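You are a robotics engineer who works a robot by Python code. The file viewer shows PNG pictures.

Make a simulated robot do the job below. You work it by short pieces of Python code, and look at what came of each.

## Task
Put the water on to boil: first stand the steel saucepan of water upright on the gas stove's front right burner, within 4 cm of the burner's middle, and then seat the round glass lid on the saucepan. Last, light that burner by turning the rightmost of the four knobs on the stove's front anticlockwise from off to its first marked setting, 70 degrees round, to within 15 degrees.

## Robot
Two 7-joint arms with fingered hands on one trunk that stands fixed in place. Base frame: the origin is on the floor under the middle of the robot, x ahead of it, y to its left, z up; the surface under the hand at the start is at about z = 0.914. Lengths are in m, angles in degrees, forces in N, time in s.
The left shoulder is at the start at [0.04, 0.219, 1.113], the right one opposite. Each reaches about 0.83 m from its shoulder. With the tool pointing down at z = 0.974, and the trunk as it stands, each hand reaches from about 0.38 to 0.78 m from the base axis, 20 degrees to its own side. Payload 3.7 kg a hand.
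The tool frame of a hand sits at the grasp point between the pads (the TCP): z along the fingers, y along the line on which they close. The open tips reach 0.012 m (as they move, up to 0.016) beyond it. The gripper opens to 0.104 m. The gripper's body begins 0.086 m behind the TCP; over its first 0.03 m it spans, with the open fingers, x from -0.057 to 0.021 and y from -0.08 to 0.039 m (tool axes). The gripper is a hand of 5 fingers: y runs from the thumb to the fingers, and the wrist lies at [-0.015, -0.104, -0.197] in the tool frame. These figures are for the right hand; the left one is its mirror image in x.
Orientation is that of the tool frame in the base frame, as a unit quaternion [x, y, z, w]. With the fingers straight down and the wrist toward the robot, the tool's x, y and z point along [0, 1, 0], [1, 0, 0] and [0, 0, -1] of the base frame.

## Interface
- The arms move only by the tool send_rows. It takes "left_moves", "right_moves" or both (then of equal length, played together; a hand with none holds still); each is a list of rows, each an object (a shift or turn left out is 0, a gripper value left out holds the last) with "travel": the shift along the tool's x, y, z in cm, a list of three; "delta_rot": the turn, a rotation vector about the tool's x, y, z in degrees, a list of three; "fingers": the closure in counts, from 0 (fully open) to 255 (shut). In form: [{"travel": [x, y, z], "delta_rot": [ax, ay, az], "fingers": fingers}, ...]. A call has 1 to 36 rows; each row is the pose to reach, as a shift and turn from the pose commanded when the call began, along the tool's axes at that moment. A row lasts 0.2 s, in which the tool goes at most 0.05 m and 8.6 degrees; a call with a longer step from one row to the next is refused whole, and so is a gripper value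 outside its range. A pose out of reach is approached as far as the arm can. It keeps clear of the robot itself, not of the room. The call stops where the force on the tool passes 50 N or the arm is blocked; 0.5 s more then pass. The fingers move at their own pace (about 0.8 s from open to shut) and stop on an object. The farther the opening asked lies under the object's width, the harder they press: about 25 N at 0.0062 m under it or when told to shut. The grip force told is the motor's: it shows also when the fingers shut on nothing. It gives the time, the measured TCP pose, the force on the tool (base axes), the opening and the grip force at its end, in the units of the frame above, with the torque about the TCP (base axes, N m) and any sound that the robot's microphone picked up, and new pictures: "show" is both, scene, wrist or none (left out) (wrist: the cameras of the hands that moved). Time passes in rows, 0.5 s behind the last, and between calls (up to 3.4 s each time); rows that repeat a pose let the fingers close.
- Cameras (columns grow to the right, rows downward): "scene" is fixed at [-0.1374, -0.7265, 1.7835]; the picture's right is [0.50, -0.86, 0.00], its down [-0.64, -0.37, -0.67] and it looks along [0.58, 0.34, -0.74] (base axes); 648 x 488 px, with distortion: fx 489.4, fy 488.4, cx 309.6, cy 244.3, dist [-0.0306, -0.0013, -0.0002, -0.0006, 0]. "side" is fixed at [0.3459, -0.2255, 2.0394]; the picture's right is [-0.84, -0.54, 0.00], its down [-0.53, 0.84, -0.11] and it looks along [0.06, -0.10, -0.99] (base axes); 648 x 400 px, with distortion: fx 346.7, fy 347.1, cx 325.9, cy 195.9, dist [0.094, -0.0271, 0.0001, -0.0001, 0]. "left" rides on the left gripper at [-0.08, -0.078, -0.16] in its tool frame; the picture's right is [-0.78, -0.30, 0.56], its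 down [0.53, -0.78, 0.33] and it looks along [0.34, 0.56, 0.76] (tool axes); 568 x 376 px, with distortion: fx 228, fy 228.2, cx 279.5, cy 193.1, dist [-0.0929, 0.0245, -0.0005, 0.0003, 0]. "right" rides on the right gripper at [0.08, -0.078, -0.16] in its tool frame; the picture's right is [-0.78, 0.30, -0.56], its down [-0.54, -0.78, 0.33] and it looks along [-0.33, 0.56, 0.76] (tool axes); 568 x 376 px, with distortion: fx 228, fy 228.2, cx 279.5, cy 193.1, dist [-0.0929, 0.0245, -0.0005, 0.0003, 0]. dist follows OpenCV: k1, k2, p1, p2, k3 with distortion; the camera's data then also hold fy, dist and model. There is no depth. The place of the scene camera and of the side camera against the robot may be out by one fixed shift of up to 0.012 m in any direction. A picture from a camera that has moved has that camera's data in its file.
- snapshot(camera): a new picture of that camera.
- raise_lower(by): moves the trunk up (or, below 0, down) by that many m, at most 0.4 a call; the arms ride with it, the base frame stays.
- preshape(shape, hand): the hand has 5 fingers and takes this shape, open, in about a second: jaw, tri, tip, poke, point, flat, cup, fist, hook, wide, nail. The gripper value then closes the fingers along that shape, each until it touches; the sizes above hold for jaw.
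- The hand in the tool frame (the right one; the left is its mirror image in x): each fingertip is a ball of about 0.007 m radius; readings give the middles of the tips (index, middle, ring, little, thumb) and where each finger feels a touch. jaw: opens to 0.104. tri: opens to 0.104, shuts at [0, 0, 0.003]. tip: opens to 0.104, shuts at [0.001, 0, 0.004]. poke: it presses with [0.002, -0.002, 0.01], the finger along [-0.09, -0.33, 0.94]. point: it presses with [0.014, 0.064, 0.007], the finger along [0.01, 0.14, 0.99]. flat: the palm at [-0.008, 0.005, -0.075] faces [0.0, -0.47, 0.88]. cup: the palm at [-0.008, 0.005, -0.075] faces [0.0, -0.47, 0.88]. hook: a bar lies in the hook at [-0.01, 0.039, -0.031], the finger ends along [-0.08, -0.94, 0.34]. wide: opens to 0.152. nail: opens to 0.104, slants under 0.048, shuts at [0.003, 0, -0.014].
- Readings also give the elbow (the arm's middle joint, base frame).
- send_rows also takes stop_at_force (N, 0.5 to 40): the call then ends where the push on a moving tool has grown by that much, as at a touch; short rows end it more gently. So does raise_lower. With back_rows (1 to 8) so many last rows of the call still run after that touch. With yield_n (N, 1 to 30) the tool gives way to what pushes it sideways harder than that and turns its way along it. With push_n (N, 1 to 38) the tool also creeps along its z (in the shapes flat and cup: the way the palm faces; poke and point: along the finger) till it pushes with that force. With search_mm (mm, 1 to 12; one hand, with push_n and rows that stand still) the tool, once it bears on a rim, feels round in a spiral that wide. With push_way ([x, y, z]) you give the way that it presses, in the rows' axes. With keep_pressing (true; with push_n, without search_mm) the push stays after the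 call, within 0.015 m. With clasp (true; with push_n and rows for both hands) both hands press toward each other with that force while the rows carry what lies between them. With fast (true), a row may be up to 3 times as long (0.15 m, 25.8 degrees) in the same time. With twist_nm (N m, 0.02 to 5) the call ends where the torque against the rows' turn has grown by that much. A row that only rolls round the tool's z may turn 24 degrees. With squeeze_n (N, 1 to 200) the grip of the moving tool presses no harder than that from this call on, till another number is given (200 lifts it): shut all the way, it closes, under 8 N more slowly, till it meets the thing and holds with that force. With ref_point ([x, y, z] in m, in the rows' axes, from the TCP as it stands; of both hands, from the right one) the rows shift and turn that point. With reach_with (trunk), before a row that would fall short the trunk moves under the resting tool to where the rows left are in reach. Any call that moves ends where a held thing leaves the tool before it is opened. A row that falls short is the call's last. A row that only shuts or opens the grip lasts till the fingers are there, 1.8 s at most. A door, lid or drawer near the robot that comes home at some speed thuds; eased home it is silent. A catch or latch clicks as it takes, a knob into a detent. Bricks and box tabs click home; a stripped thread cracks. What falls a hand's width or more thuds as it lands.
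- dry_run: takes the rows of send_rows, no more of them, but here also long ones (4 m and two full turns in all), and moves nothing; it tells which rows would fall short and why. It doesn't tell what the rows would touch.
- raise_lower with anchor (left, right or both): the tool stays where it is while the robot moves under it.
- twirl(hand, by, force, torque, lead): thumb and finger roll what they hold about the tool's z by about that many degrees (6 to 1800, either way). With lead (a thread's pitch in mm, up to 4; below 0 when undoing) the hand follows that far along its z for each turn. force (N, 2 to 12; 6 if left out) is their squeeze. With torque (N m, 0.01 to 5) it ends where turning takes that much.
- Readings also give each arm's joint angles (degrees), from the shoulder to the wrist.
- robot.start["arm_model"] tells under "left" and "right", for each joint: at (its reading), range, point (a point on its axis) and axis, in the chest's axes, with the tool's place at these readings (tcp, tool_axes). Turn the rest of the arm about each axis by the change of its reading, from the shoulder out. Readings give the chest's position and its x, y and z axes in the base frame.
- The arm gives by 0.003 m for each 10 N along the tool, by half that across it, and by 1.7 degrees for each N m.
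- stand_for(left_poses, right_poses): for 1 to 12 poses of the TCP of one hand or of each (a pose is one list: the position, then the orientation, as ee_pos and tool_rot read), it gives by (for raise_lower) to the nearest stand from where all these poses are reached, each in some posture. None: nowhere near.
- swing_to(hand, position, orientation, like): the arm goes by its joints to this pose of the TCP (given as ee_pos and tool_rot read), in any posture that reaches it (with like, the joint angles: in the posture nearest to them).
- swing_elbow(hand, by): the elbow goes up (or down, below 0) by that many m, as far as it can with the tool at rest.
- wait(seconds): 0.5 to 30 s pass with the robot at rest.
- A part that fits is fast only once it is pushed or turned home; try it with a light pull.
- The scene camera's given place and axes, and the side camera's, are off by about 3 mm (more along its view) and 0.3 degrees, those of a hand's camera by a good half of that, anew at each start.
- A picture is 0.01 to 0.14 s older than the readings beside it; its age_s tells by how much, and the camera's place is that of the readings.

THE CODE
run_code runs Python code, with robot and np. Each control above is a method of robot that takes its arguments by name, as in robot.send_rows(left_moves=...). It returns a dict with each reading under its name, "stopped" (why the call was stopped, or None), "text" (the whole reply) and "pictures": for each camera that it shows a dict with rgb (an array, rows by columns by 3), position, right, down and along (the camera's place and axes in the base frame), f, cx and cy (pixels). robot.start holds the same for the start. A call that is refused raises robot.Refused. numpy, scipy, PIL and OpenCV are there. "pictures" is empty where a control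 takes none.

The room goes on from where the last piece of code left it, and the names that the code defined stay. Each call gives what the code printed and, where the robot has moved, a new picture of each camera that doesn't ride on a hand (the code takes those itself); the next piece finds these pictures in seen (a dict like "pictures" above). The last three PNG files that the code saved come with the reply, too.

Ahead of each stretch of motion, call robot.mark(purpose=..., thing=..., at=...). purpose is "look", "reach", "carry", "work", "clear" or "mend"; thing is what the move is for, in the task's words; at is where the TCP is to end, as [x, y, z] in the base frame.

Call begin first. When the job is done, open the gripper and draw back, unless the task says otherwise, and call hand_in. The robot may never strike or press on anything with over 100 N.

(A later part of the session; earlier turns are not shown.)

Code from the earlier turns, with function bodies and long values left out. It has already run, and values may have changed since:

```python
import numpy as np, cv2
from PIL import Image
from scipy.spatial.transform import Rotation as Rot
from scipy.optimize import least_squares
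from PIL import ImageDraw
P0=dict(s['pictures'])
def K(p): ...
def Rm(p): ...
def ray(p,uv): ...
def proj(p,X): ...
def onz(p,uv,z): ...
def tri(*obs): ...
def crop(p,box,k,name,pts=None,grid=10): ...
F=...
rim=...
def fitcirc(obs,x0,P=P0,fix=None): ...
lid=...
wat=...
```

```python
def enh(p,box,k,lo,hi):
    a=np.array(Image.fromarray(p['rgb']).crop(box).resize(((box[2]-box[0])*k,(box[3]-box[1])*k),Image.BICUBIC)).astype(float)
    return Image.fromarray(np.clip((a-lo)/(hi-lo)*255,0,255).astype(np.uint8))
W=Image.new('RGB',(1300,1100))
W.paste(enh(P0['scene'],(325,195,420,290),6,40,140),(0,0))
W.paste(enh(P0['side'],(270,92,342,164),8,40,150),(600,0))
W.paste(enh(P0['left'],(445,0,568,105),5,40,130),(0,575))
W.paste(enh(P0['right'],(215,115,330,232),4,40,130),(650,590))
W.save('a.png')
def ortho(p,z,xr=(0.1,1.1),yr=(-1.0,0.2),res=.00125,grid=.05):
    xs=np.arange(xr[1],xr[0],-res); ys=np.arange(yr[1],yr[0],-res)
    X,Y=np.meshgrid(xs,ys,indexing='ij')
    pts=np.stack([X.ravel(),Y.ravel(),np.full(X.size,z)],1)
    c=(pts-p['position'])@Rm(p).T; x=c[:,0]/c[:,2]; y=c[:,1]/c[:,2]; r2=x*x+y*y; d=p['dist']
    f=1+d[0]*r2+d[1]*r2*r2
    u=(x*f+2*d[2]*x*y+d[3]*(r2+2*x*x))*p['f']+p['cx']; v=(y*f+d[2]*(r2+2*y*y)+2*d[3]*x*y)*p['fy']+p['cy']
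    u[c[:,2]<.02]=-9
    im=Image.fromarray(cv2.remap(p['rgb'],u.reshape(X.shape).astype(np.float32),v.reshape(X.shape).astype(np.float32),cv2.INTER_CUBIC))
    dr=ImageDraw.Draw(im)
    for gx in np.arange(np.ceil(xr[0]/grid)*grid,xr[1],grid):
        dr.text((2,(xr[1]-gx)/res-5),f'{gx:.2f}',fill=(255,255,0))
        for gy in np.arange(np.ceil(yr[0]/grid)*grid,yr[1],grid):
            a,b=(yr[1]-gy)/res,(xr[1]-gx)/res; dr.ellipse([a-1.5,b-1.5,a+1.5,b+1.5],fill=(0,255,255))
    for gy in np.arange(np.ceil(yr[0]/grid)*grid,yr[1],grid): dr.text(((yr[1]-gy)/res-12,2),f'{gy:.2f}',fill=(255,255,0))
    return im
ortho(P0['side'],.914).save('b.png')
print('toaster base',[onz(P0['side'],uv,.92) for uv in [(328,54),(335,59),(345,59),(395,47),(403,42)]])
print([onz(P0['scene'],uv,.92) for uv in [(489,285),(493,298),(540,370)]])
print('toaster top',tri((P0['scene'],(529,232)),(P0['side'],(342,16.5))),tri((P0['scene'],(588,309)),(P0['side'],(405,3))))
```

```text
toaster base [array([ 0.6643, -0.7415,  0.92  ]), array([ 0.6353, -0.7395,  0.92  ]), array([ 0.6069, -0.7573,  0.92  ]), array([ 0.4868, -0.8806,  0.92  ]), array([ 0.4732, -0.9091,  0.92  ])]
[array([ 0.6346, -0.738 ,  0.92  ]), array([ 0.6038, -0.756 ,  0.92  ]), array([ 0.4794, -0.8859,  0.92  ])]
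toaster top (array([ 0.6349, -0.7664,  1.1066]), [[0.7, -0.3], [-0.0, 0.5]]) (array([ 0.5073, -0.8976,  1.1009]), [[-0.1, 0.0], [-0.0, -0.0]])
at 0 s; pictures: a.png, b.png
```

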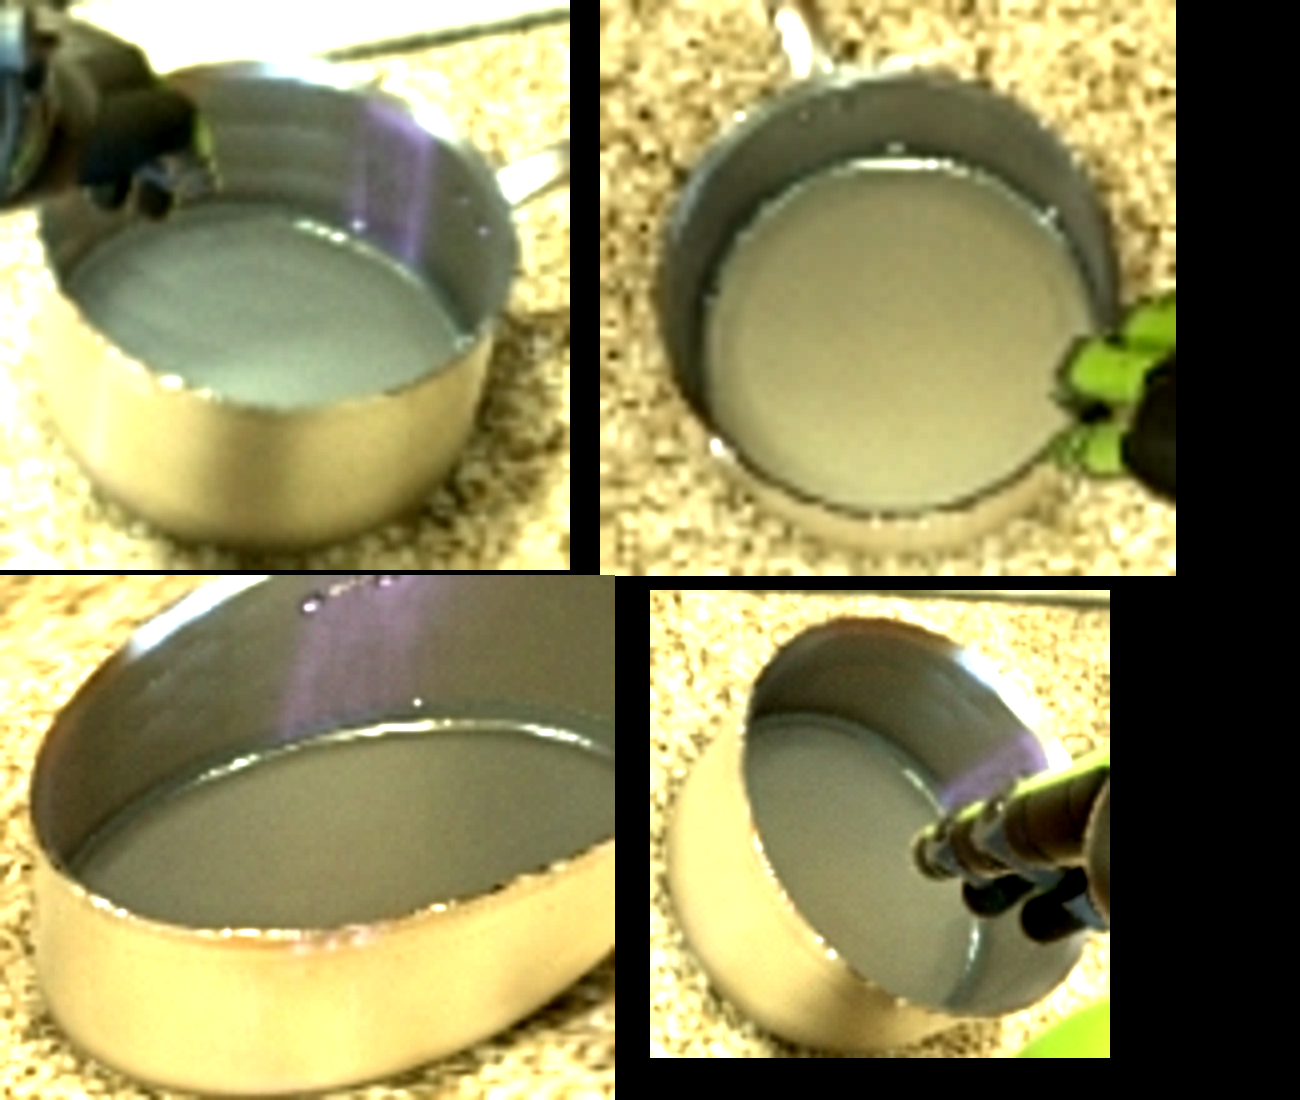

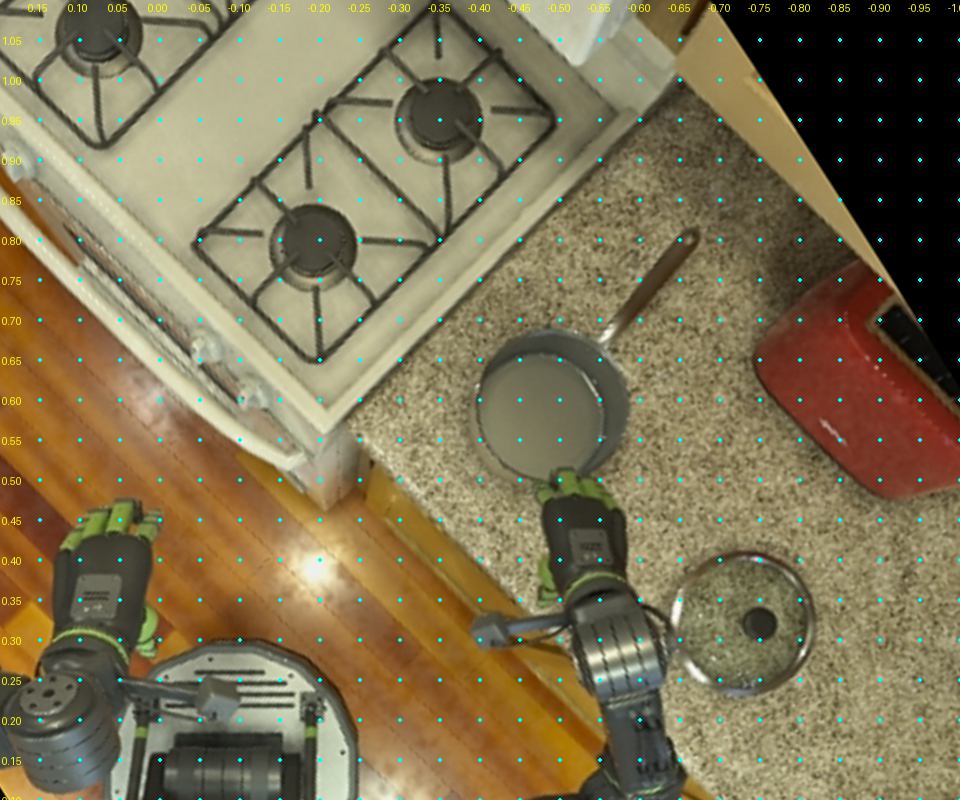

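```python
robot.mark(purpose='reach',thing='steel saucepan',at=[0.68,-0.54,0.98])
r=robot.preshape(shape='hook',hand='right')
print(r['text'])
last=r
P1={c:robot.snapshot(camera=c)['pictures'][c] for c in ['scene','side','right','left']}
Image.fromarray(P1['right']['rgb']).resize((1136,752),Image.BICUBIC).save('a.png')
crop(P1['side'],(315,105,425,205),8,'b.png')
```

```text
time_s: 1.6
left_ee_pos: [0.3584, -0.0495, 1.2308]
left_tool_rot: [0.706, 0.708, 0.0, -0.001]
left_contact_force: [-0.3, 1.3, -0.4]
left_wrist_torque: [0.02, -0.01, -0.01]
left_finger_gap: 0.1034
left_grasp_force: 0.1
left_shape: jaw
left_fingertips: [[-0.0055, 0.0581, 0.0032], [0.011, 0.0587, 0.0037], [0.028, 0.0601, -0.0005], [0.0431, 0.0565, -0.019], [0.0005, -0.0588, 0.002]]
left_joint angles: [134.9, 8.5, -76.2, 90.8, -81.6, 104.7, -95.6]
left_elbow: [0.2603, 0.249, 1.3396]
right_ee_pos: [0.4015, -0.4337, 1.1076]
right_tool_rot: [0.707, 0.707, 0.0, -0.001]
right_contact_force: [-0.2, 0.1, 0.0]
right_wrist_torque: [0.04, 0.03, 0.0]
right_finger_gap: 0.0399
right_grasp_force: 0.1
right_shape: hook
right_fingertips: [[0.0075, 0.034, -0.016], [-0.0104, 0.0393, -0.0099], [-0.0288, 0.0362, -0.0136], [-0.0467, 0.0244, -0.0269], [0.0461, 0.0506, -0.042]]
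right_joint angles: [58.5, 76.0, -11.2, 107.6, 80.6, -104.1, 20.4]
right_elbow: [0.1135, -0.5275, 1.0855]
trunk travel left (down, up): [-0.35, 0.121]
chest position: [0.001, -0.003, 1.1113]
chest axes: [[1.0, 0.0, -0.0009], [0.0, 1.0, 0.0022], [0.0009, -0.0022, 1.0]]
at 2 s; pictures: scene, side, a.png, b.png
```

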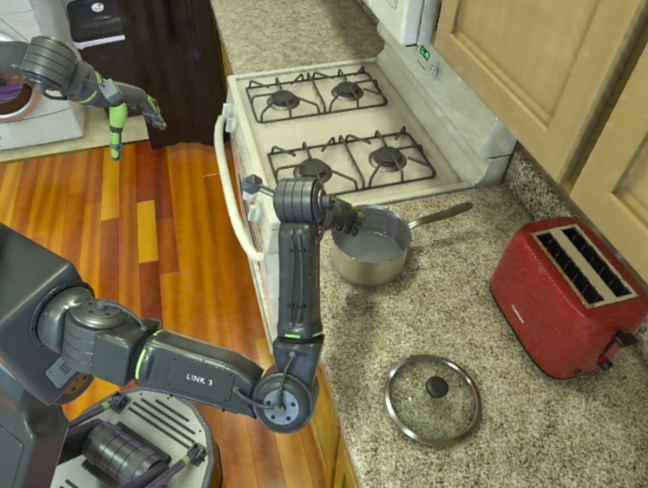

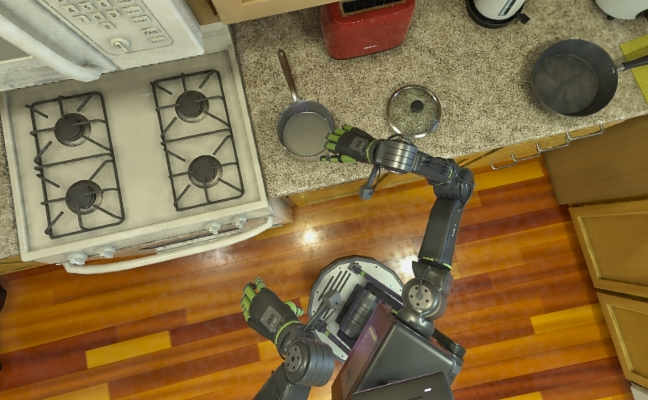

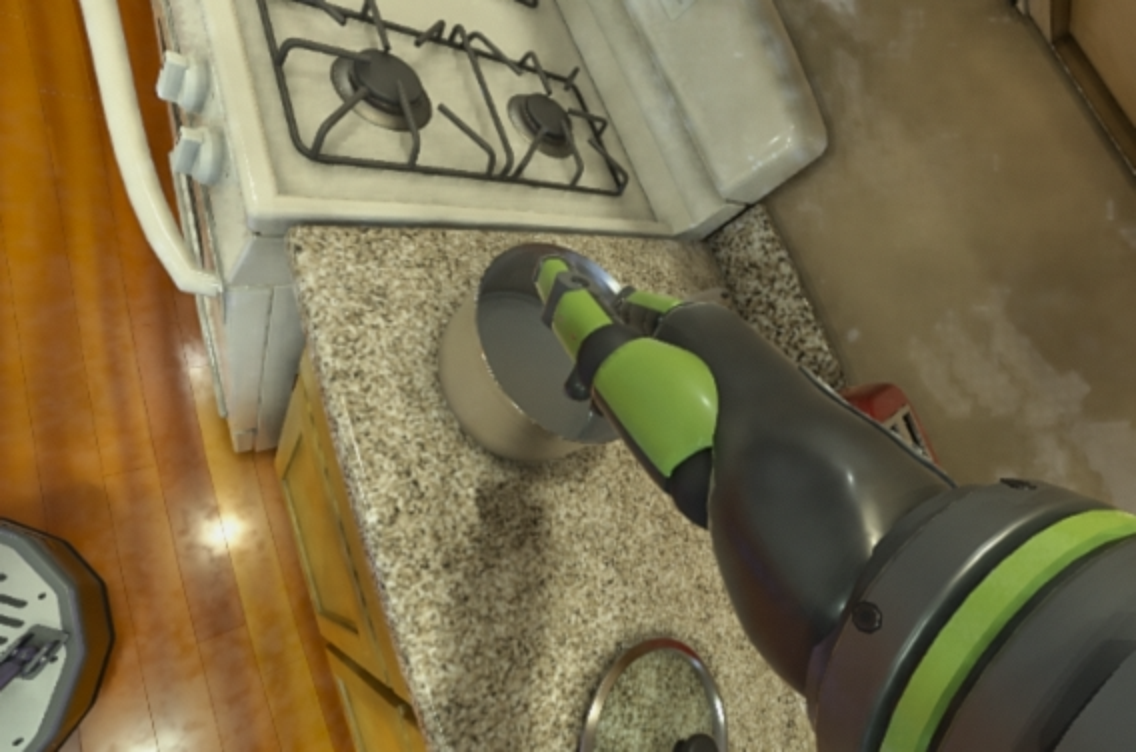

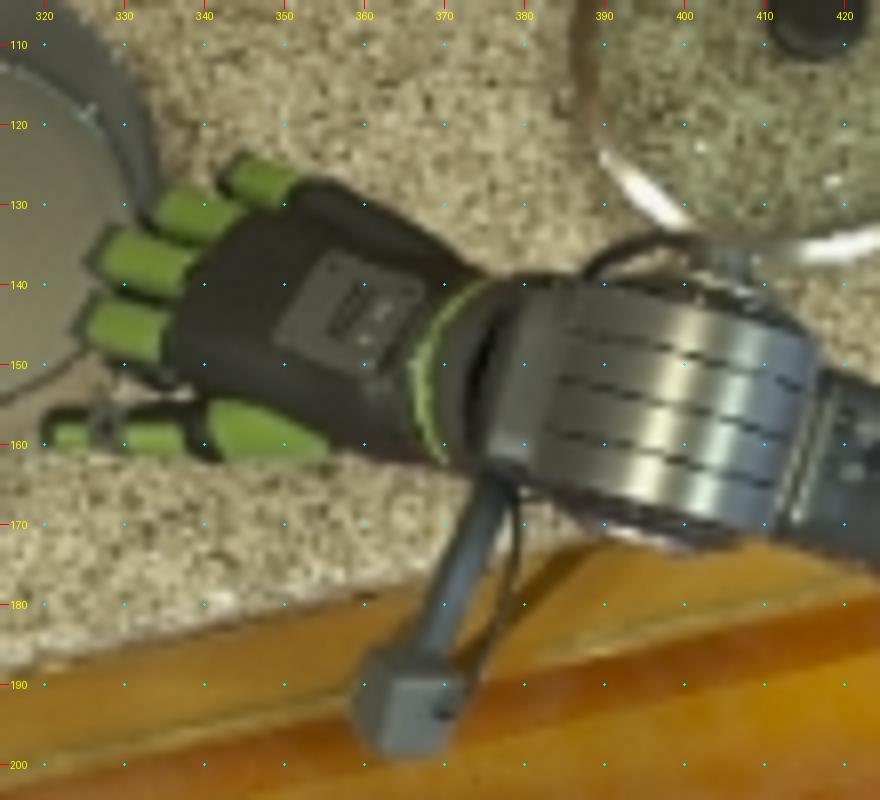

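```python
def pose(r,h): return np.array(r[h+'_ee_pos']),Rot.from_quat(r[h+'_tool_rot'])
def tips(r,h):
    p,R=pose(r,h); return p+R.apply(np.array(r[h+'_fingertips']))
T=np.vstack([tips(last,'left'),tips(last,'right')])
crop(P1['scene'],(60,60,180,170),9,'a.png',pts=proj(P1['scene'],T))
W=Image.new('RGB',(1300,900))
W.paste(crop(P1['side'],(235,268,310,335),9,None,pts=proj(P1['side'],T)),(0,0))
W.paste(crop(P1['side'],(315,115,375,170),10,None,pts=proj(P1['side'],T)),(680,0))
W.paste(crop(P1['scene'],(325,195,375,238),8,None,pts=proj(P1['scene'],T)),(700,555))
W.save('b.png')
crop(P1['right'],(250,115,380,270),7,'c.png',pts=proj(P1['right'],T[5:]))
```

```text
at 2 s; pictures: a.png, b.png, c.png
```

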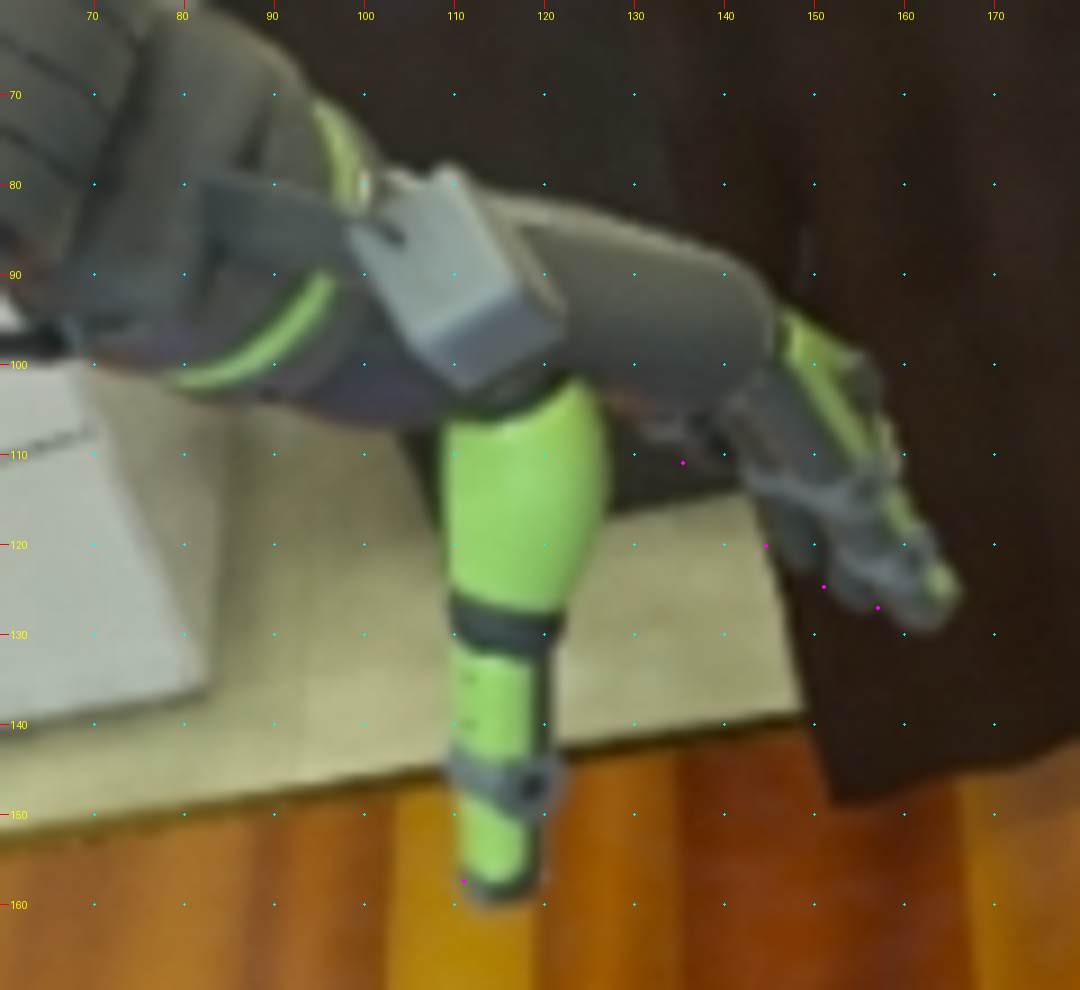

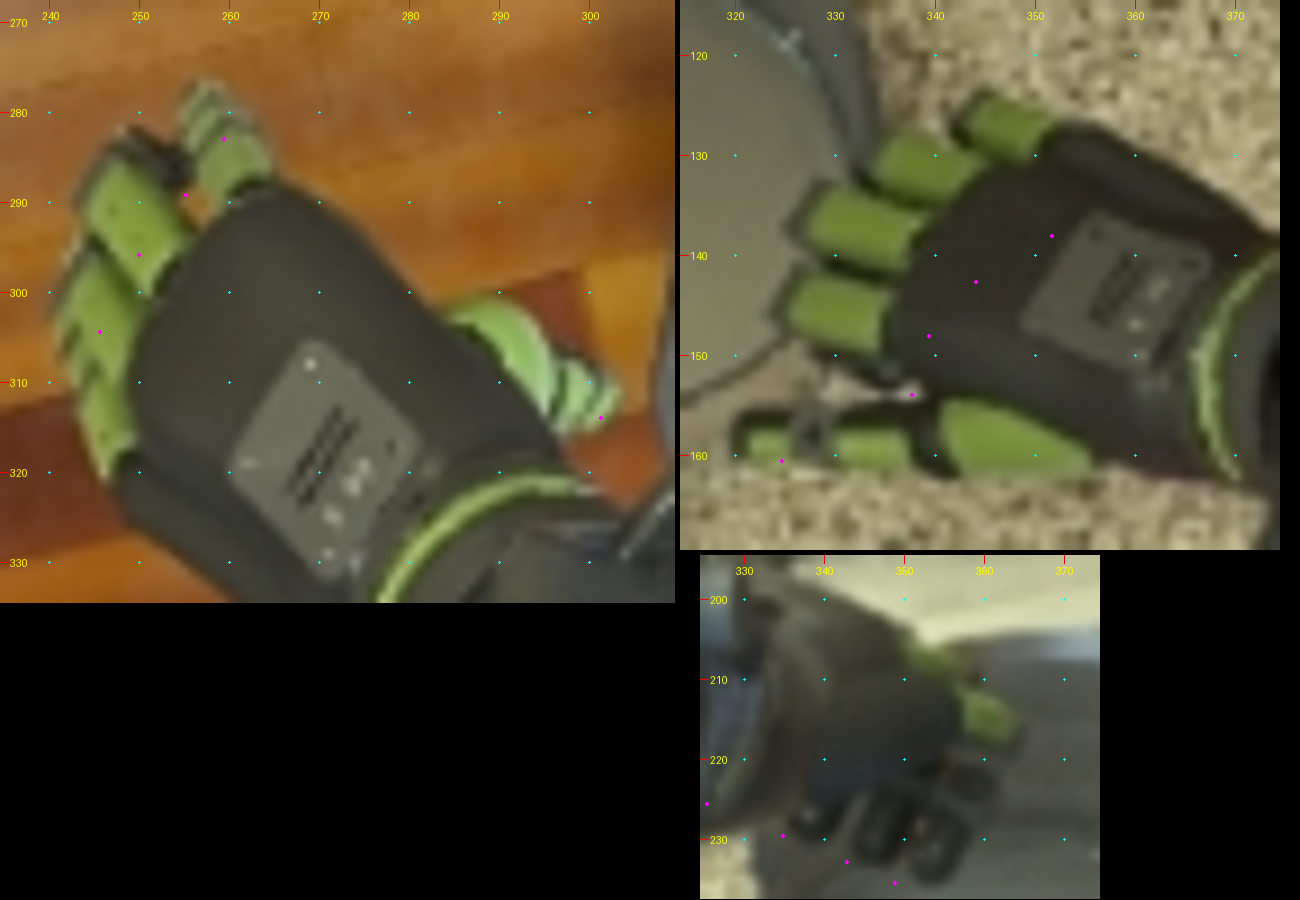

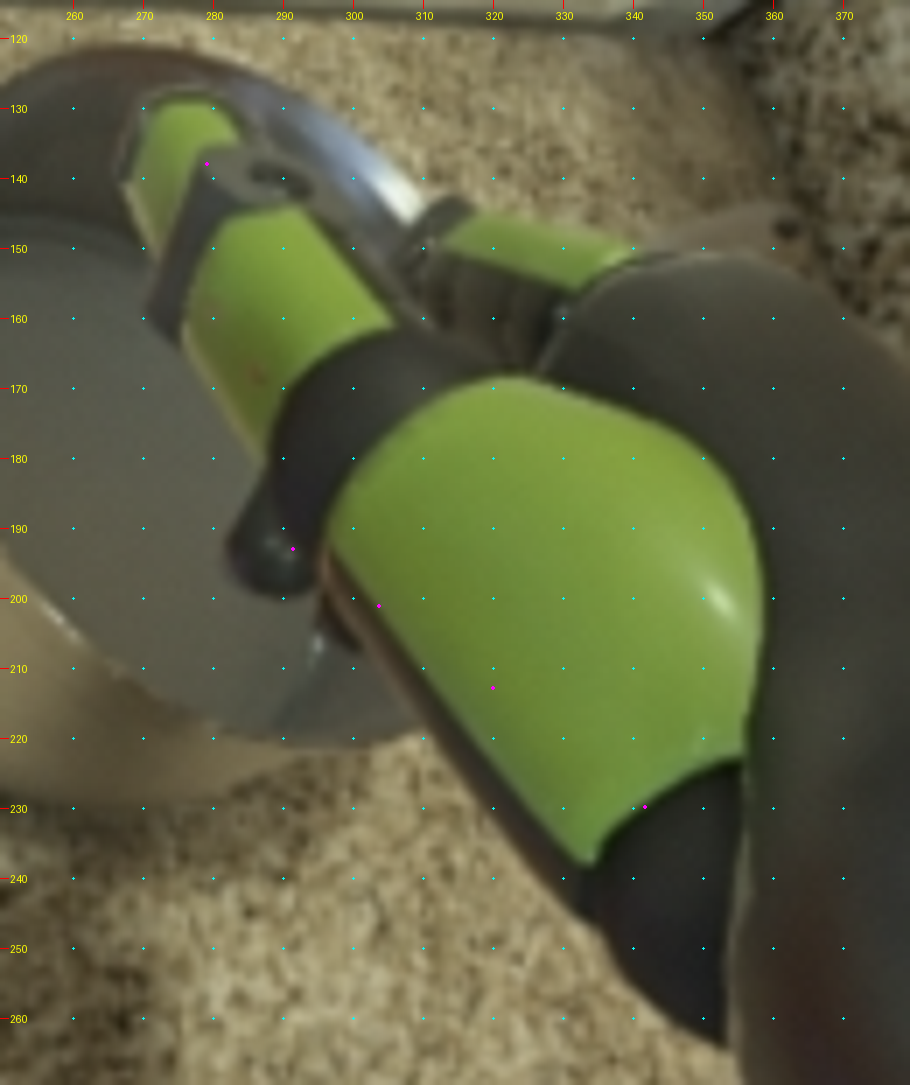

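```python
cams=['scene','side','left','right']
def adj(p,x):
    q=dict(p); R=Rm(p)
    q['position']=p['position']+x[:3]@R
    R2=Rot.from_rotvec(x[3:6]).as_matrix()@R
    q['right'],q['down'],q['along']=R2
    return q
known=[('scene',T[4],(115.2,156)),('scene',T[0],(161.8,125.3)),('scene',T[1],(155.5,123)),('scene',T[8],(353,232.7)),('scene',T[7],(346.5,230)),('scene',T[6],(338.5,227)),
('side',T[0],(257,279.5)),('side',T[4],(300.3,312)),('side',T[9],(322.3,157.8)),('right',T[5],(288.5,193)),('right',T[9],(276.5,137))]
FF={k:F[k] for k in ['br','bl','fl','fr','hole','cornerFL']}
FF['lidknob']=dict(scene=(437.5,386),side=(416.7,105.6))
keys=list(FF)
X0=[tri(*[(P0[c],FF[k][c]) for c in FF[k]])[0] for k in keys]
def cal(x,P):
    out={}
    for i,c in enumerate(cams):
        if c in P:
            q=adj(P[c],x[6*i:6*i+6])
            if i<2: q['position']=q['position']+x[24:27]
            out[c]=q
    return out
def res(x):
    C=cal(x,P0); C1=cal(x,P1); r=[]
    for i in range(4):
        f=1 if i<2 else .6
        r+=list(x[6*i:6*i+3]/(np.array([.002,.002,.004])*f))+list(x[6*i+3:6*i+6]/(np.radians(.22)*f))
    r+=list(x[24:27]/.006)
    for c,X,uv in known: r+=list((proj(C1[c],X)[0]-uv)/(1.0 if c!='right' else 2))
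    for j,k in enumerate(keys):
        for c,uv in FF[k].items(): r+=list((proj(C[c],x[27+3*j:30+3*j])[0]-uv)/.6)
    cx=x[-4:]
    for c,pts in rim.items():
        for uv in pts[::2]: r.append((np.hypot(*(onz(C[c],uv,cx[2])[:2]-cx[:2]))-cx[3])/.002)
    return np.array(r)
o=least_squares(res,np.r_[np.zeros(27),np.ravel(X0),.57,-.466,1.004,.088],x_scale=.003)
XC=o.x[:27].copy()
print(o.cost,len(o.fun)); print(XC[:24].reshape(4,6),XC[24:27])
for j,k in enumerate(keys): print(k,o.x[27+3*j:30+3*j])
print('rim',o.x[-4:])
C0=cal(XC,P0)
print('lid',fitcirc(lid,[.32,-.72,.92,.09],P=C0))
for k in ['cap','r']: print(k,tri(*[(C0[c],F[k][c]) for c in F[k]]))
for a,b in [((409,226),(295.5,100)),((420,222),(292,89)),((445,214.5),(286,69)),((468,204.5),(280.8,52)),((471.5,203.5),(280,49.5))]:
    print(tri((C0['scene'],a),(C0['side'],b)))
print('toaster base',[onz(C0['side'],uv,.92) for uv in [(328,54),(335,59),(345,59),(395,47),(403,42)]])
```

```text
16.071065052696934 123
[[-0.0003  0.0006 -0.0013 -0.0021  0.0013  0.0001]
 [-0.0001  0.0003  0.0005  0.0012  0.0007 -0.001 ]
 [ 0.0008  0.0005  0.0004  0.0017 -0.0019 -0.001 ]
 [ 0.001   0.0003 -0.0005  0.0006 -0.0009 -0.0003]] [-0.0071  0.0021 -0.0026]
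br [ 0.782  -0.2485  0.9369]
bl [ 0.8466 -0.1833  0.9369]
fl [ 0.7915 -0.1257  0.935 ]
fr [ 0.724  -0.1916  0.9377]
hole [ 0.7544 -0.6205  1.0112]
cornerFL [ 0.7882 -0.0378  0.9069]
lidknob [ 0.3142 -0.7203  0.9655]
rim [ 0.5651 -0.4648  1.005   0.0881]
lid (array([ 0.3132, -0.7192,  0.9234,  0.0897]), np.float64(0.0011625699573772075))
cap (array([ 0.7867, -0.188 ,  0.9223]), [[0.4, 0.0], [0.4, 0.9], [-0.6, 0.4], [1.7, 0.2]])
r (array([ 0.7657, -0.2074,  0.9378]), [[-0.5, -1.5], [-0.8, 0.5], [1.4, 0.1], [0.6, 1.7]])
(array([ 0.6431, -0.5257,  0.986 ]), [[0.3, -0.1], [0.0, 0.3]])
(array([ 0.6679, -0.5455,  0.9893]), [[1.8, -0.7], [0.2, 1.4]])
(array([ 0.7165, -0.5876,  0.9935]), [[1.8, -0.7], [0.1, 1.5]])
(array([ 0.7564, -0.6225,  1.0075]), [[0.3, -0.1], [0.0, 0.2]])
(array([ 0.7629, -0.6282,  1.0078]), [[0.0, -0.0], [-0.0, 0.0]])
toaster base [array([ 0.6556, -0.736 ,  0.92  ]), array([ 0.6267, -0.734 ,  0.92  ]), array([ 0.5984, -0.7517,  0.92  ]), array([ 0.4785, -0.8743,  0.92  ]), array([ 0.4649, -0.9027,  0.92  ])]
at 2 s; pictures: none, as the robot has not moved
```

```python
from scipy.spatial.transform import Slerp
from scipy.interpolate import PchipInterpolator
R0=Rot.from_matrix(np.array([[0,1,0],[1,0,0],[0,0,-1.]]).T)
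def ori(yaw,pitch,roll): return Rot.from_euler('z',yaw,degrees=True)*Rot.from_euler('x',roll,degrees=True)*Rot.from_euler('y',-pitch,degrees=True)*R0
def at(pt,R,off): return (np.array(pt,float)-R.apply(off),R)
cmd={h:pose(last,h) for h in ['left','right']}
cmd['right']=(np.array([0.4015,-0.4336,1.1077]),R0)
def rows_of(h,poses,fingers=None):
    p0,Rc=cmd[h]; out=[]
    for i,(p,R) in enumerate(poses):
        d={'travel':(Rc.inv().apply(p-p0)*100).round(3).tolist(),'delta_rot':np.degrees((Rc.inv()*R).as_rotvec()).round(3).tolist()}
        if fingers is not None:
            f=fingers[i] if hasattr(fingers,'__len__') else fingers
            if f is not None: d['fingers']=int(round(f))
        out.append(d)
    return out
def path(wps,step=.03,astep=6,ease=True,n=None):
    # smooth path through poses, first one is the start
    ps=np.array([w[0] for w in wps]); Rs=[w[1] for w in wps]
    rv=np.array([(R*Rs[0].inv()).as_rotvec() for R in Rs])
    seg=[max(np.linalg.norm(ps[i+1]-ps[i])/step,np.degrees((Rs[i+1]*Rs[i].inv()).magnitude())/astep,1e-3) for i in range(len(ps)-1)]
    t=np.r_[0,np.cumsum(seg)]
    fp=PchipInterpolator(t,ps); fr=PchipInterpolator(t,rv)
    if n is None: n=int(np.ceil(t[-1]))+(2 if ease else 0)
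    w=np.ones(n)
    if ease and n>3: w[0]=.4;w[-1]=.3;w[1]=.8;w[-2]=.65
    ts=np.cumsum(w)/w.sum()*t[-1]
    return [(fp(a),Rot.from_rotvec(fr(a))*Rs[0]) for a in ts]
def brief(r,h):
    print('stopped:',r['stopped'],' t',r['time_s'])
    for k in r:
        if k.startswith(h+'_') or k.startswith('chest pos') or 'sound' in k: print('  ',k,r[k])
def go(h,poses,fingers=None,**kw):
    global last
    r=robot.send_rows(**{h+'_moves':rows_of(h,poses,fingers)},**kw); last=r
    cmd[h]=poses[-1] if not r['stopped'] else pose(r,h)
    print('\n'.join(l for l in r['text'].split('\n') if not l.startswith(('left_' if h=='right' else 'right_','chest axes'))))
    return r
def dry(h,poses): 
    r=robot.dry_run(**{h+'_moves':rows_of(h,poses)}); print(r['text']); return r
def snap(cs=('scene','side','right')): return cal(XC,{c:robot.snapshot(camera=c)['pictures'][c] for c in cs})
WR=np.array([-.015,-.104,-.197]); SH=np.array([.04,-.219,1.113])
LT=np.array([-0.0467,0.0244,-0.0269])
def u(a): return np.array([np.cos(np.radians(a)),np.sin(np.radians(a))])
Cp=np.array([.565,-.465])
# direct palm grip
Rg=ori(50.5,28,0); g=at([*(Cp+.15*u(-39.5)),.995],Rg,[0,.012,-.046])
print('direct: wrist distance',np.linalg.norm(g[0]+Rg.apply(WR)-SH)); dry('right',[g])
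# nominal drag
def drag(c=.065,r=.168,k=.09,end=-88):
    C=Cp.copy();psi=-39.5;out=[]
    while psi>end:
        h=u(psi);t=u(psi-90); out.append((C.copy(),psi,C+r*h-.0195*t))
        ds=.001; C=C+t*ds*c*c/(c*c+r*r)-h*ds*k; psi-=np.degrees(ds*r/(c*c+r*r))
    return out
D=drag()
for d in D[::20]+[D[-1]]:
    tip=d[0]+.257*u(d[1]); print(d[0],round(d[1],1),d[2],'tip',tip,min(np.linalg.norm(tip-q) for q in np.array([[.6556,-.736],[.64,-.732],[.6267,-.734],[.612,-.741],[.5984,-.7517],[.58,-.77]])).round(3))
N=len(D)
rake=[]
for f in np.linspace(0,1,6):
    d=D[int(f*(N-1))]
    rake.append(at([*d[2],.985],ori(-12+12*f,16+6*f,12-2*f),LT))
R_=rake[0][1]; L0=D[0][2]+.010*u(50.5)
pre=at([*L0,.985],R_,LT); ab=at([*(L0-[.004,0]),1.035],R_,LT); mid=at([.62,-.53,1.075],ori(-9,12,9),LT)
for w in [mid,ab,pre]+rake: print(w[0],np.linalg.norm(w[0]+w[1].apply(WR)-SH).round(3))
appr=path([cmd['right'],mid,ab,pre],step=.035)
print(len(appr)); dry('right',appr+rake)
```

```text
direct: wrist distance 0.7282165495946875
right hand would fall short: row 1 (row 1: the arm is stretched; short by 0.094 m and 15.0 degrees; no clear posture reaches the last pose from here; with reach_with the robot looks for a place from which the rows are in reach)
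right fingertips at the last pose, as now bent (base frame): [[0.695, -0.527, 0.981], [0.714, -0.534, 0.978], [0.726, -0.548, 0.979], [0.729, -0.572, 0.986], [0.667, -0.502, 1.011]]
[ 0.565 -0.465] -39.5 [ 0.707  -0.5568] tip [ 0.7633 -0.6285] 0.152
[ 0.5619 -0.4657] -45.4 [ 0.6937 -0.5717] tip [ 0.7423 -0.6488] 0.123
[ 0.5588 -0.4661] -51.4 [ 0.6789 -0.5852] tip [ 0.7192 -0.6669] 0.094
[ 0.5556 -0.4662] -57.3 [ 0.6628 -0.597 ] tip [ 0.6945 -0.6824] 0.066
[ 0.5525 -0.4659] -63.2 [ 0.6455 -0.6071] tip [ 0.6682 -0.6954] 0.043
[ 0.5494 -0.4653] -69.2 [ 0.6273 -0.6154] tip [ 0.6408 -0.7055] 0.027
[ 0.5463 -0.4644] -75.1 [ 0.6084 -0.6217] tip [ 0.6124 -0.7128] 0.026
[ 0.5434 -0.4632] -81.0 [ 0.5889 -0.6261] tip [ 0.5835 -0.7171] 0.037
[ 0.5406 -0.4617] -87.0 [ 0.569  -0.6284] tip [ 0.5542 -0.7183] 0.055
[ 0.5402 -0.4614] -87.9 [ 0.566  -0.6286] tip [ 0.5498 -0.7183] 0.059
[ 0.6099 -0.4767  1.0513] 0.516
[ 0.7046 -0.4945  1.0128] 0.584
[ 0.7086 -0.4945  0.9628] 0.585
[ 0.7023 -0.5022  0.9628] 0.583
[ 0.6786 -0.5258  0.9622] 0.577
[ 0.6506 -0.546   0.9615] 0.567
[ 0.6206 -0.5611  0.9608] 0.556
[ 0.5876 -0.5716  0.9602] 0.542
[ 0.5534 -0.5767  0.9595] 0.525
13
every row is in reach
right fingertips at the last pose, as now bent (base frame): [[0.578, -0.571, 0.99], [0.585, -0.589, 0.983], [0.581, -0.607, 0.981], [0.566, -0.627, 0.987], [0.583, -0.539, 1.026]]
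at 2 s; pictures: scene, side
```

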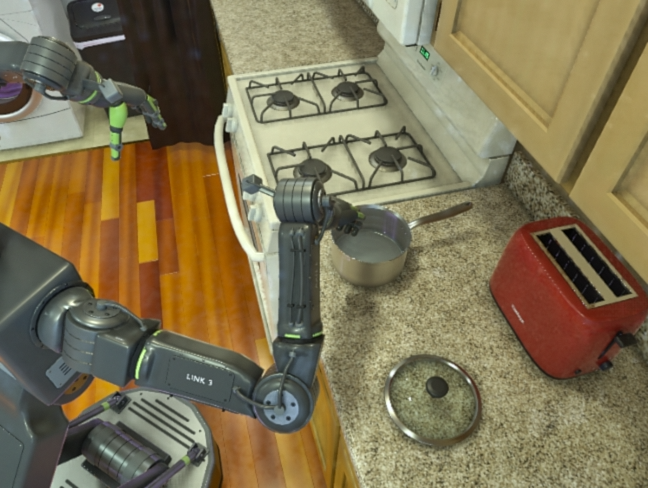

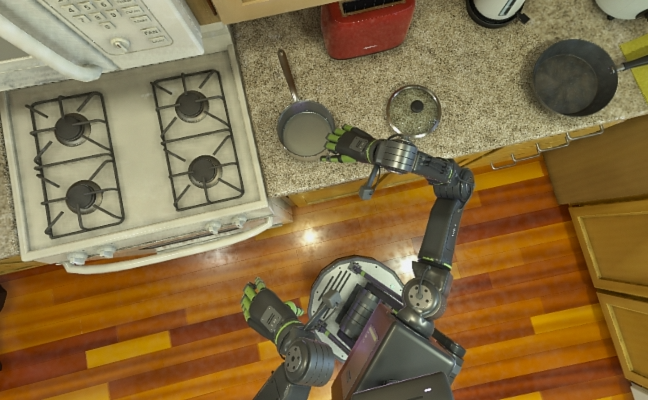

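```python
C1=cal(XC,P1); p,R=pose(last,'right')
TH=[]
for a,b in [((322.3,157.8),(276.5,137)),((327.5,157.5),(284,149)),((339.5,158),(303,177)),((347,157.5),(326,203))]:
    X,e=tri((C1['side'],a),(C1['right'],b)); t=R.inv().apply(X-p); TH.append(t)
    d=t-[-.008,.005,-.075]; print(t,'a,n',d@[0,.88,.47],d@[0,-.47,.88],e)
sph=[(np.array(t),.008) for t in last['right_fingertips']]+[(TH[1],.011),(TH[2],.012),(TH[3],.017),(np.array([0.0,-.035,-.10]),.02),(np.array([-.035,-.035,-.10]),.02),(np.array([.08,-.078,-.16]),.03),(np.array([-.015,-.075,-.155]),.045)]
def rimclear(w,C):
    o=[]
    for t,rad in sph:
        X=w[0]+w[1].apply(t); rr=np.linalg.norm(X[:2]-C)-.088
        o.append(np.hypot(rr,max(X[2]-1.005,0))-rad)
    return np.array(o)
for w in appr: print(rimclear(w,Cp).min().round(3),end=' ')
print()
for f,w in zip(np.linspace(0,1,6),rake): print(rimclear(w,D[int(f*(N-1))][0]).round(3))
```

```text
[ 0.0468  0.0525 -0.04  ] a,n 0.05826508923075804 0.008492225221559992 [[0.0, -0.0], [-0.2, -0.2]]
[ 0.0398  0.0407 -0.0462] a,n 0.04493563880140144 0.008627627002734659 [[0.1, -0.1], [-0.6, -0.5]]
[ 0.0281  0.0118 -0.0653] a,n 0.010523494982849147 0.005377431311571172 [[0.3, -0.2], [-1.0, -1.0]]
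[ 0.0187 -0.0057 -0.0794] a,n -0.01148048622027023 0.0011759993824855563 [[0.9, -0.4], [-2.7, -3.8]]
0.105 0.098 0.097 0.099 0.094 0.077 0.059 0.051 0.063 0.074 0.052 0.029 0.017 
[0.074 0.082 0.082 0.073 0.087 0.073 0.043 0.027 0.023 0.017 0.081 0.041]
[0.063 0.074 0.077 0.073 0.07  0.057 0.031 0.02  0.021 0.021 0.095 0.033]
[0.051 0.065 0.072 0.073 0.051 0.04  0.022 0.017 0.019 0.029 0.086 0.032]
[0.041 0.057 0.067 0.073 0.034 0.025 0.016 0.015 0.021 0.04  0.067 0.04 ]
[0.031 0.049 0.062 0.073 0.019 0.013 0.014 0.015 0.029 0.054 0.06  0.056]
[0.023 0.042 0.058 0.073 0.012 0.008 0.014 0.02  0.042 0.069 0.066 0.075]
at 2 s; pictures: none, as the robot has not moved
```

```python
robot.mark(purpose='reach',thing='steel saucepan',at=pre[0].round(3).tolist())
r=go('right',appr)
S=snap()
crop(S['right'],(180,80,440,300),4,'a.png',grid=20)
crop(S['scene'],(340,150,500,290),6,'b.png',pts=proj(S['scene'],tips(r,'right')))
crop(S['side'],(255,35,385,165),7,'c.png',pts=proj(S['side'],tips(r,'right')))
```

```text
time_s: 5.3
right_ee_pos: [0.7072, -0.4924, 0.9655]
right_tool_rot: [0.776, 0.607, 0.167, 0.042]
right_contact_force: [0.1, 0.9, -0.3]
right_wrist_torque: [-0.06, 0.0, -0.01]
right_finger_gap: 0.0399
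right_grasp_force: 0.1
right_shape: hook
right_fingertips: [[0.0076, 0.0329, -0.0162], [-0.0107, 0.0367, -0.0101], [-0.0284, 0.0308, -0.0148], [-0.0466, 0.0213, -0.0303], [0.0492, 0.047, -0.0421]]
right_joint angles: [68.4, 40.3, -23.0, 44.7, 50.0, -56.9, 1.1]
right_elbow: [0.2751, -0.4174, 1.0401]
right joints allow a turn about the tool's z of: [60.0, -20.0]
trunk travel left (down, up): [-0.35, 0.121]
chest position: [0.0028, -0.0025, 1.1126]
at 5 s; pictures: scene, side, a.png, b.png, c.png
```

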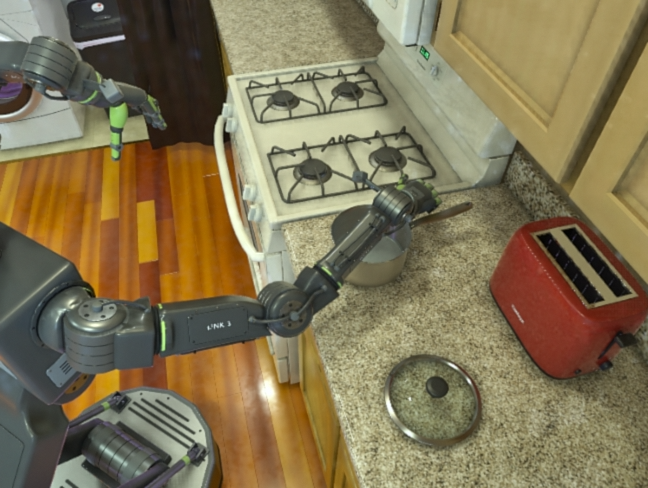

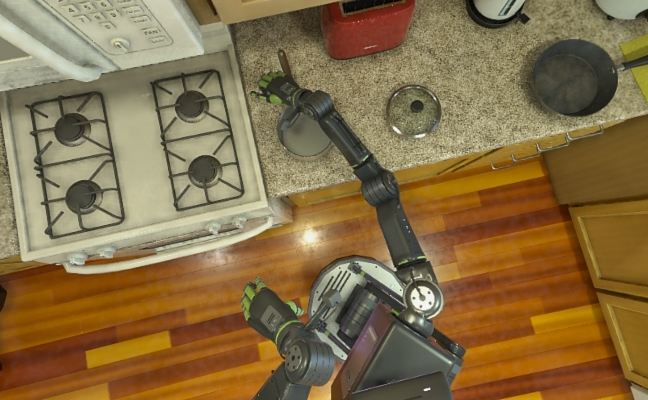

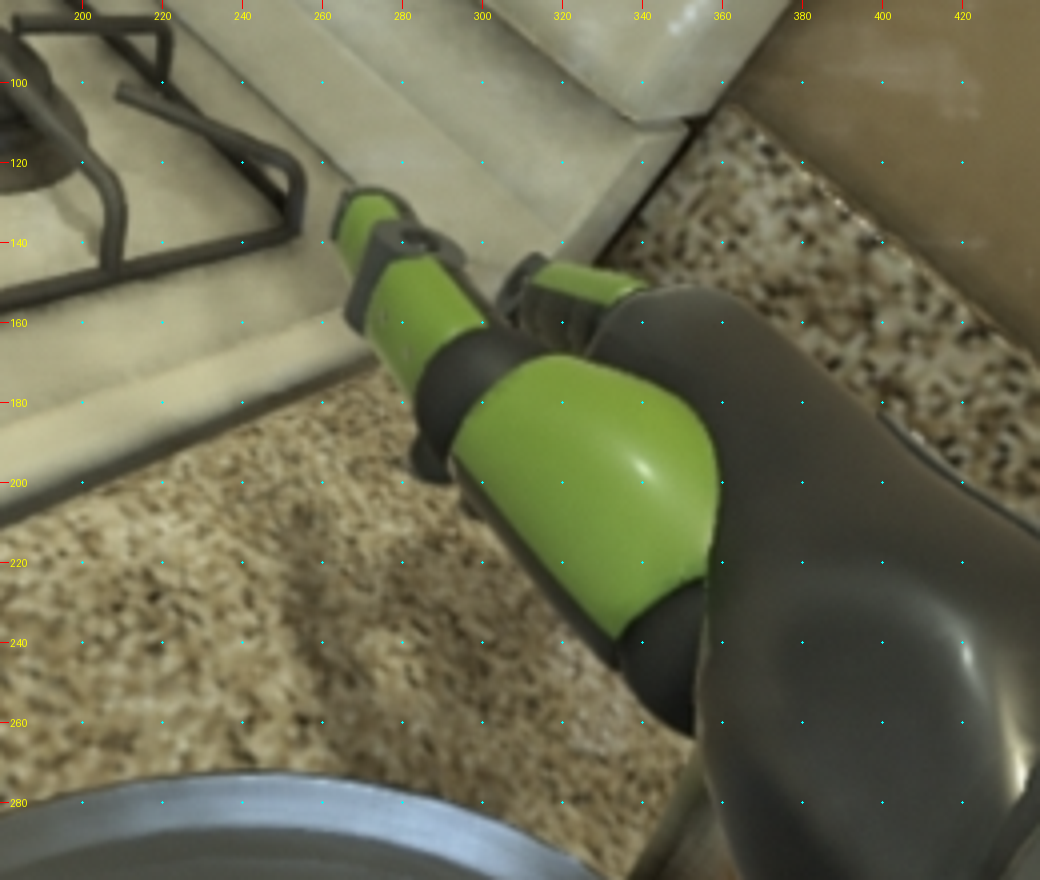

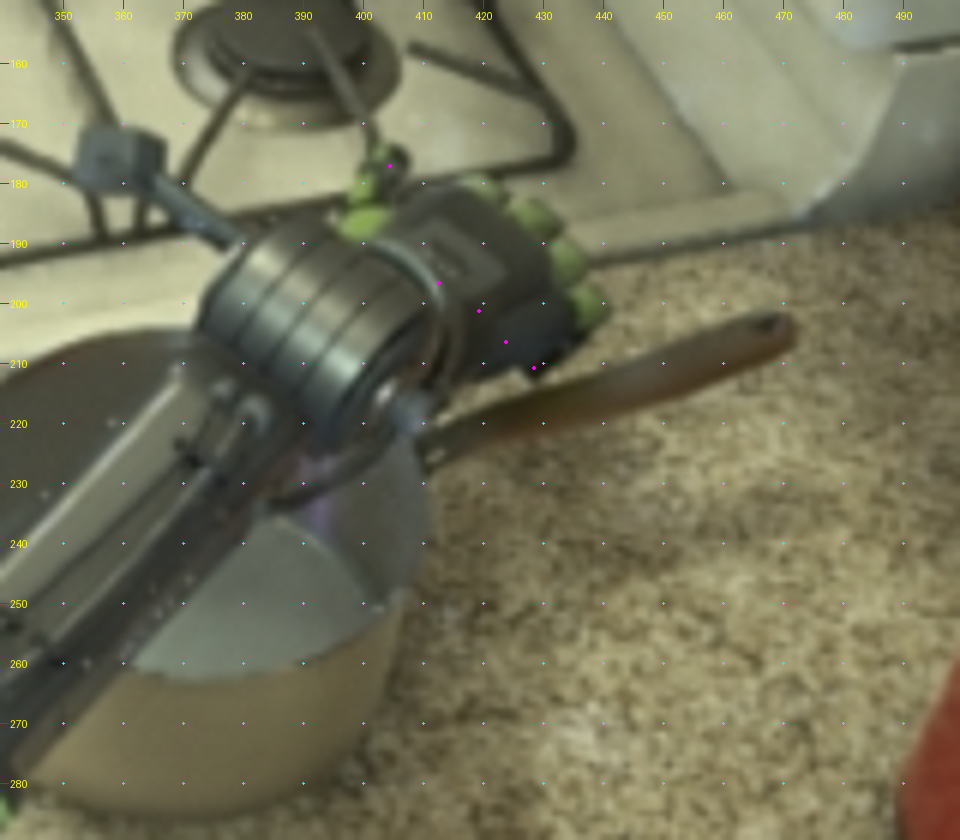

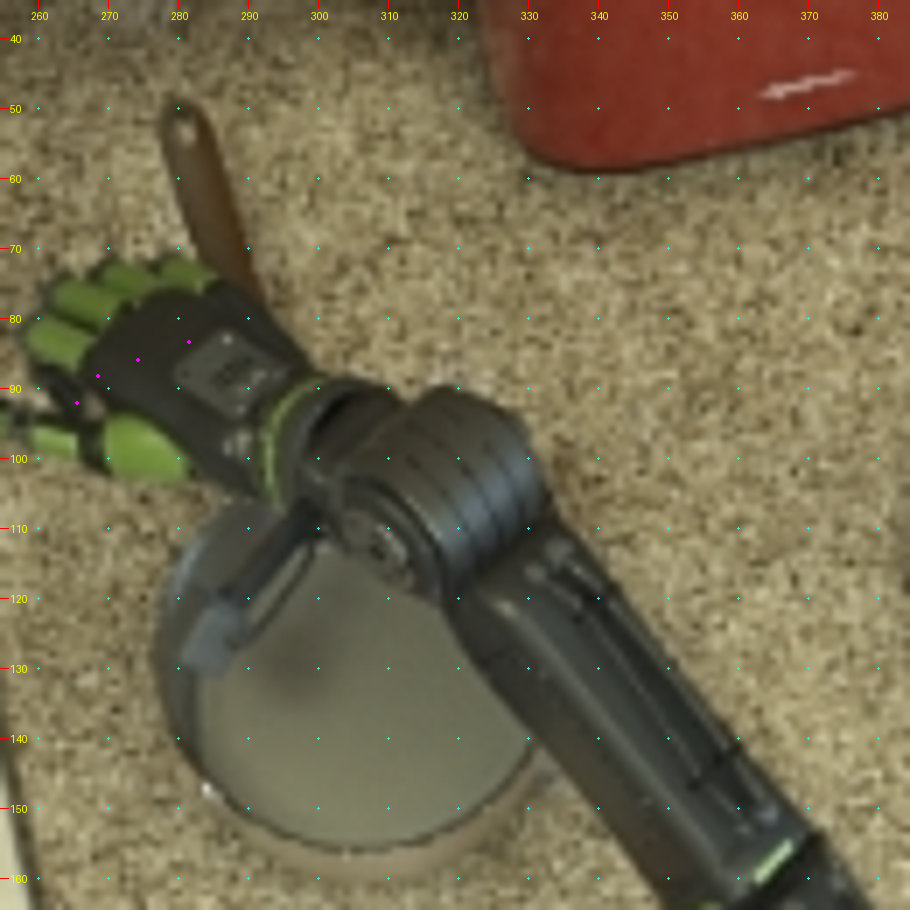

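```python
print(tips(r,'right'))
LT=np.array(r['right_fingertips'][3])
def rk(f,z=.982):
    d=D[int(f*(N-1))]
    return at([*d[2],z],ori(-12+12*f,16+5*f,12),LT)
w=[cmd['right']]+[rk(f) for f in (0,.15,.3,.45)]
pp=path(w,step=.011)
print(len(pp),[rimclear(rk(f),D[int(f*(N-1))][0]).min().round(3) for f in (0,.25,.5,.75,1)])
robot.mark(purpose='work',thing='steel saucepan',at=rk(1)[0].round(3).tolist())
r=go('right',pp)
S=snap()
print(tips(r,'right'),cmd['right'][0])
def panpts(C,psi,z0=.914,n=48):
    a=np.linspace(0,360,n,endpoint=False)
    o=[[*(C+.088*u(b)),z0+.091] for b in a]
    for rr,z in [(.1,.987),(.13,.991),(.16,.994),(.195,.997),(.225,1.003),(.245,1.009),(.257,1.009)]: o.append([*(C+rr*u(psi)),z-.914+z0])
    return np.array(o)
d=D[int(.45*(N-1))]; print(d)
Q=np.vstack([panpts(d[0],d[1]),tips(r,'right')])
crop(S['scene'],(320,170,520,300),6,'b.png',pts=proj(S['scene'],Q))
crop(S['side'],(260,35,390,165),7,'c.png',pts=proj(S['side'],Q))
crop(S['right'],(100,80,440,376),3,'a.png',grid=20,pts=proj(S['right'],Q))
```

```text
[[ 0.7343 -0.4959  0.9911]
 [ 0.7359 -0.5136  0.9826]
 [ 0.7253 -0.5296  0.9818]
 [ 0.7079 -0.5466  0.99  ]
 [ 0.748  -0.4634  1.0279]]
10 [np.float64(0.014), np.float64(0.015), np.float64(0.013), np.float64(0.013), np.float64(0.007)]
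time_s: 7.8
right_ee_pos: [0.6462, -0.5466, 0.9589]
right_tool_rot: [0.744, 0.641, 0.18, 0.048]
right_contact_force: [0.5, -0.3, 0.5]
right_wrist_torque: [-0.03, 0.04, 0.06]
right_finger_gap: 0.0398
right_grasp_force: 0.1
right_shape: hook
right_fingertips: [[0.0076, 0.0329, -0.0162], [-0.0107, 0.0367, -0.0101], [-0.0284, 0.0308, -0.0148], [-0.0471, 0.0207, -0.0313], [0.0492, 0.047, -0.0421]]
right_touch: [-, -, -, [-0.0541, 0.0343, -0.0436], -]
right_joint angles: [57.6, 50.5, -14.8, 53.0, 63.1, -59.4, -10.3]
right_elbow: [0.2243, -0.4611, 1.0213]
right joints allow a turn about the tool's z of: [90.0, -30.0]
trunk travel left (down, up): [-0.35, 0.121]
chest position: [0.0027, -0.0027, 1.1126]
[[ 0.6726 -0.5475  0.9855]
 [ 0.6761 -0.565   0.9772]
 [ 0.667  -0.5819  0.9761]
 [ 0.65   -0.6009  0.9846]
 [ 0.6819 -0.5136  1.0224]] [ 0.6471 -0.5499  0.957 ]
(array([ 0.5536, -0.466 ]), np.float64(-61.15476408975432), array([ 0.6517, -0.6038]))
at 8 s; pictures: scene, side, b.png, c.png, a.png
```

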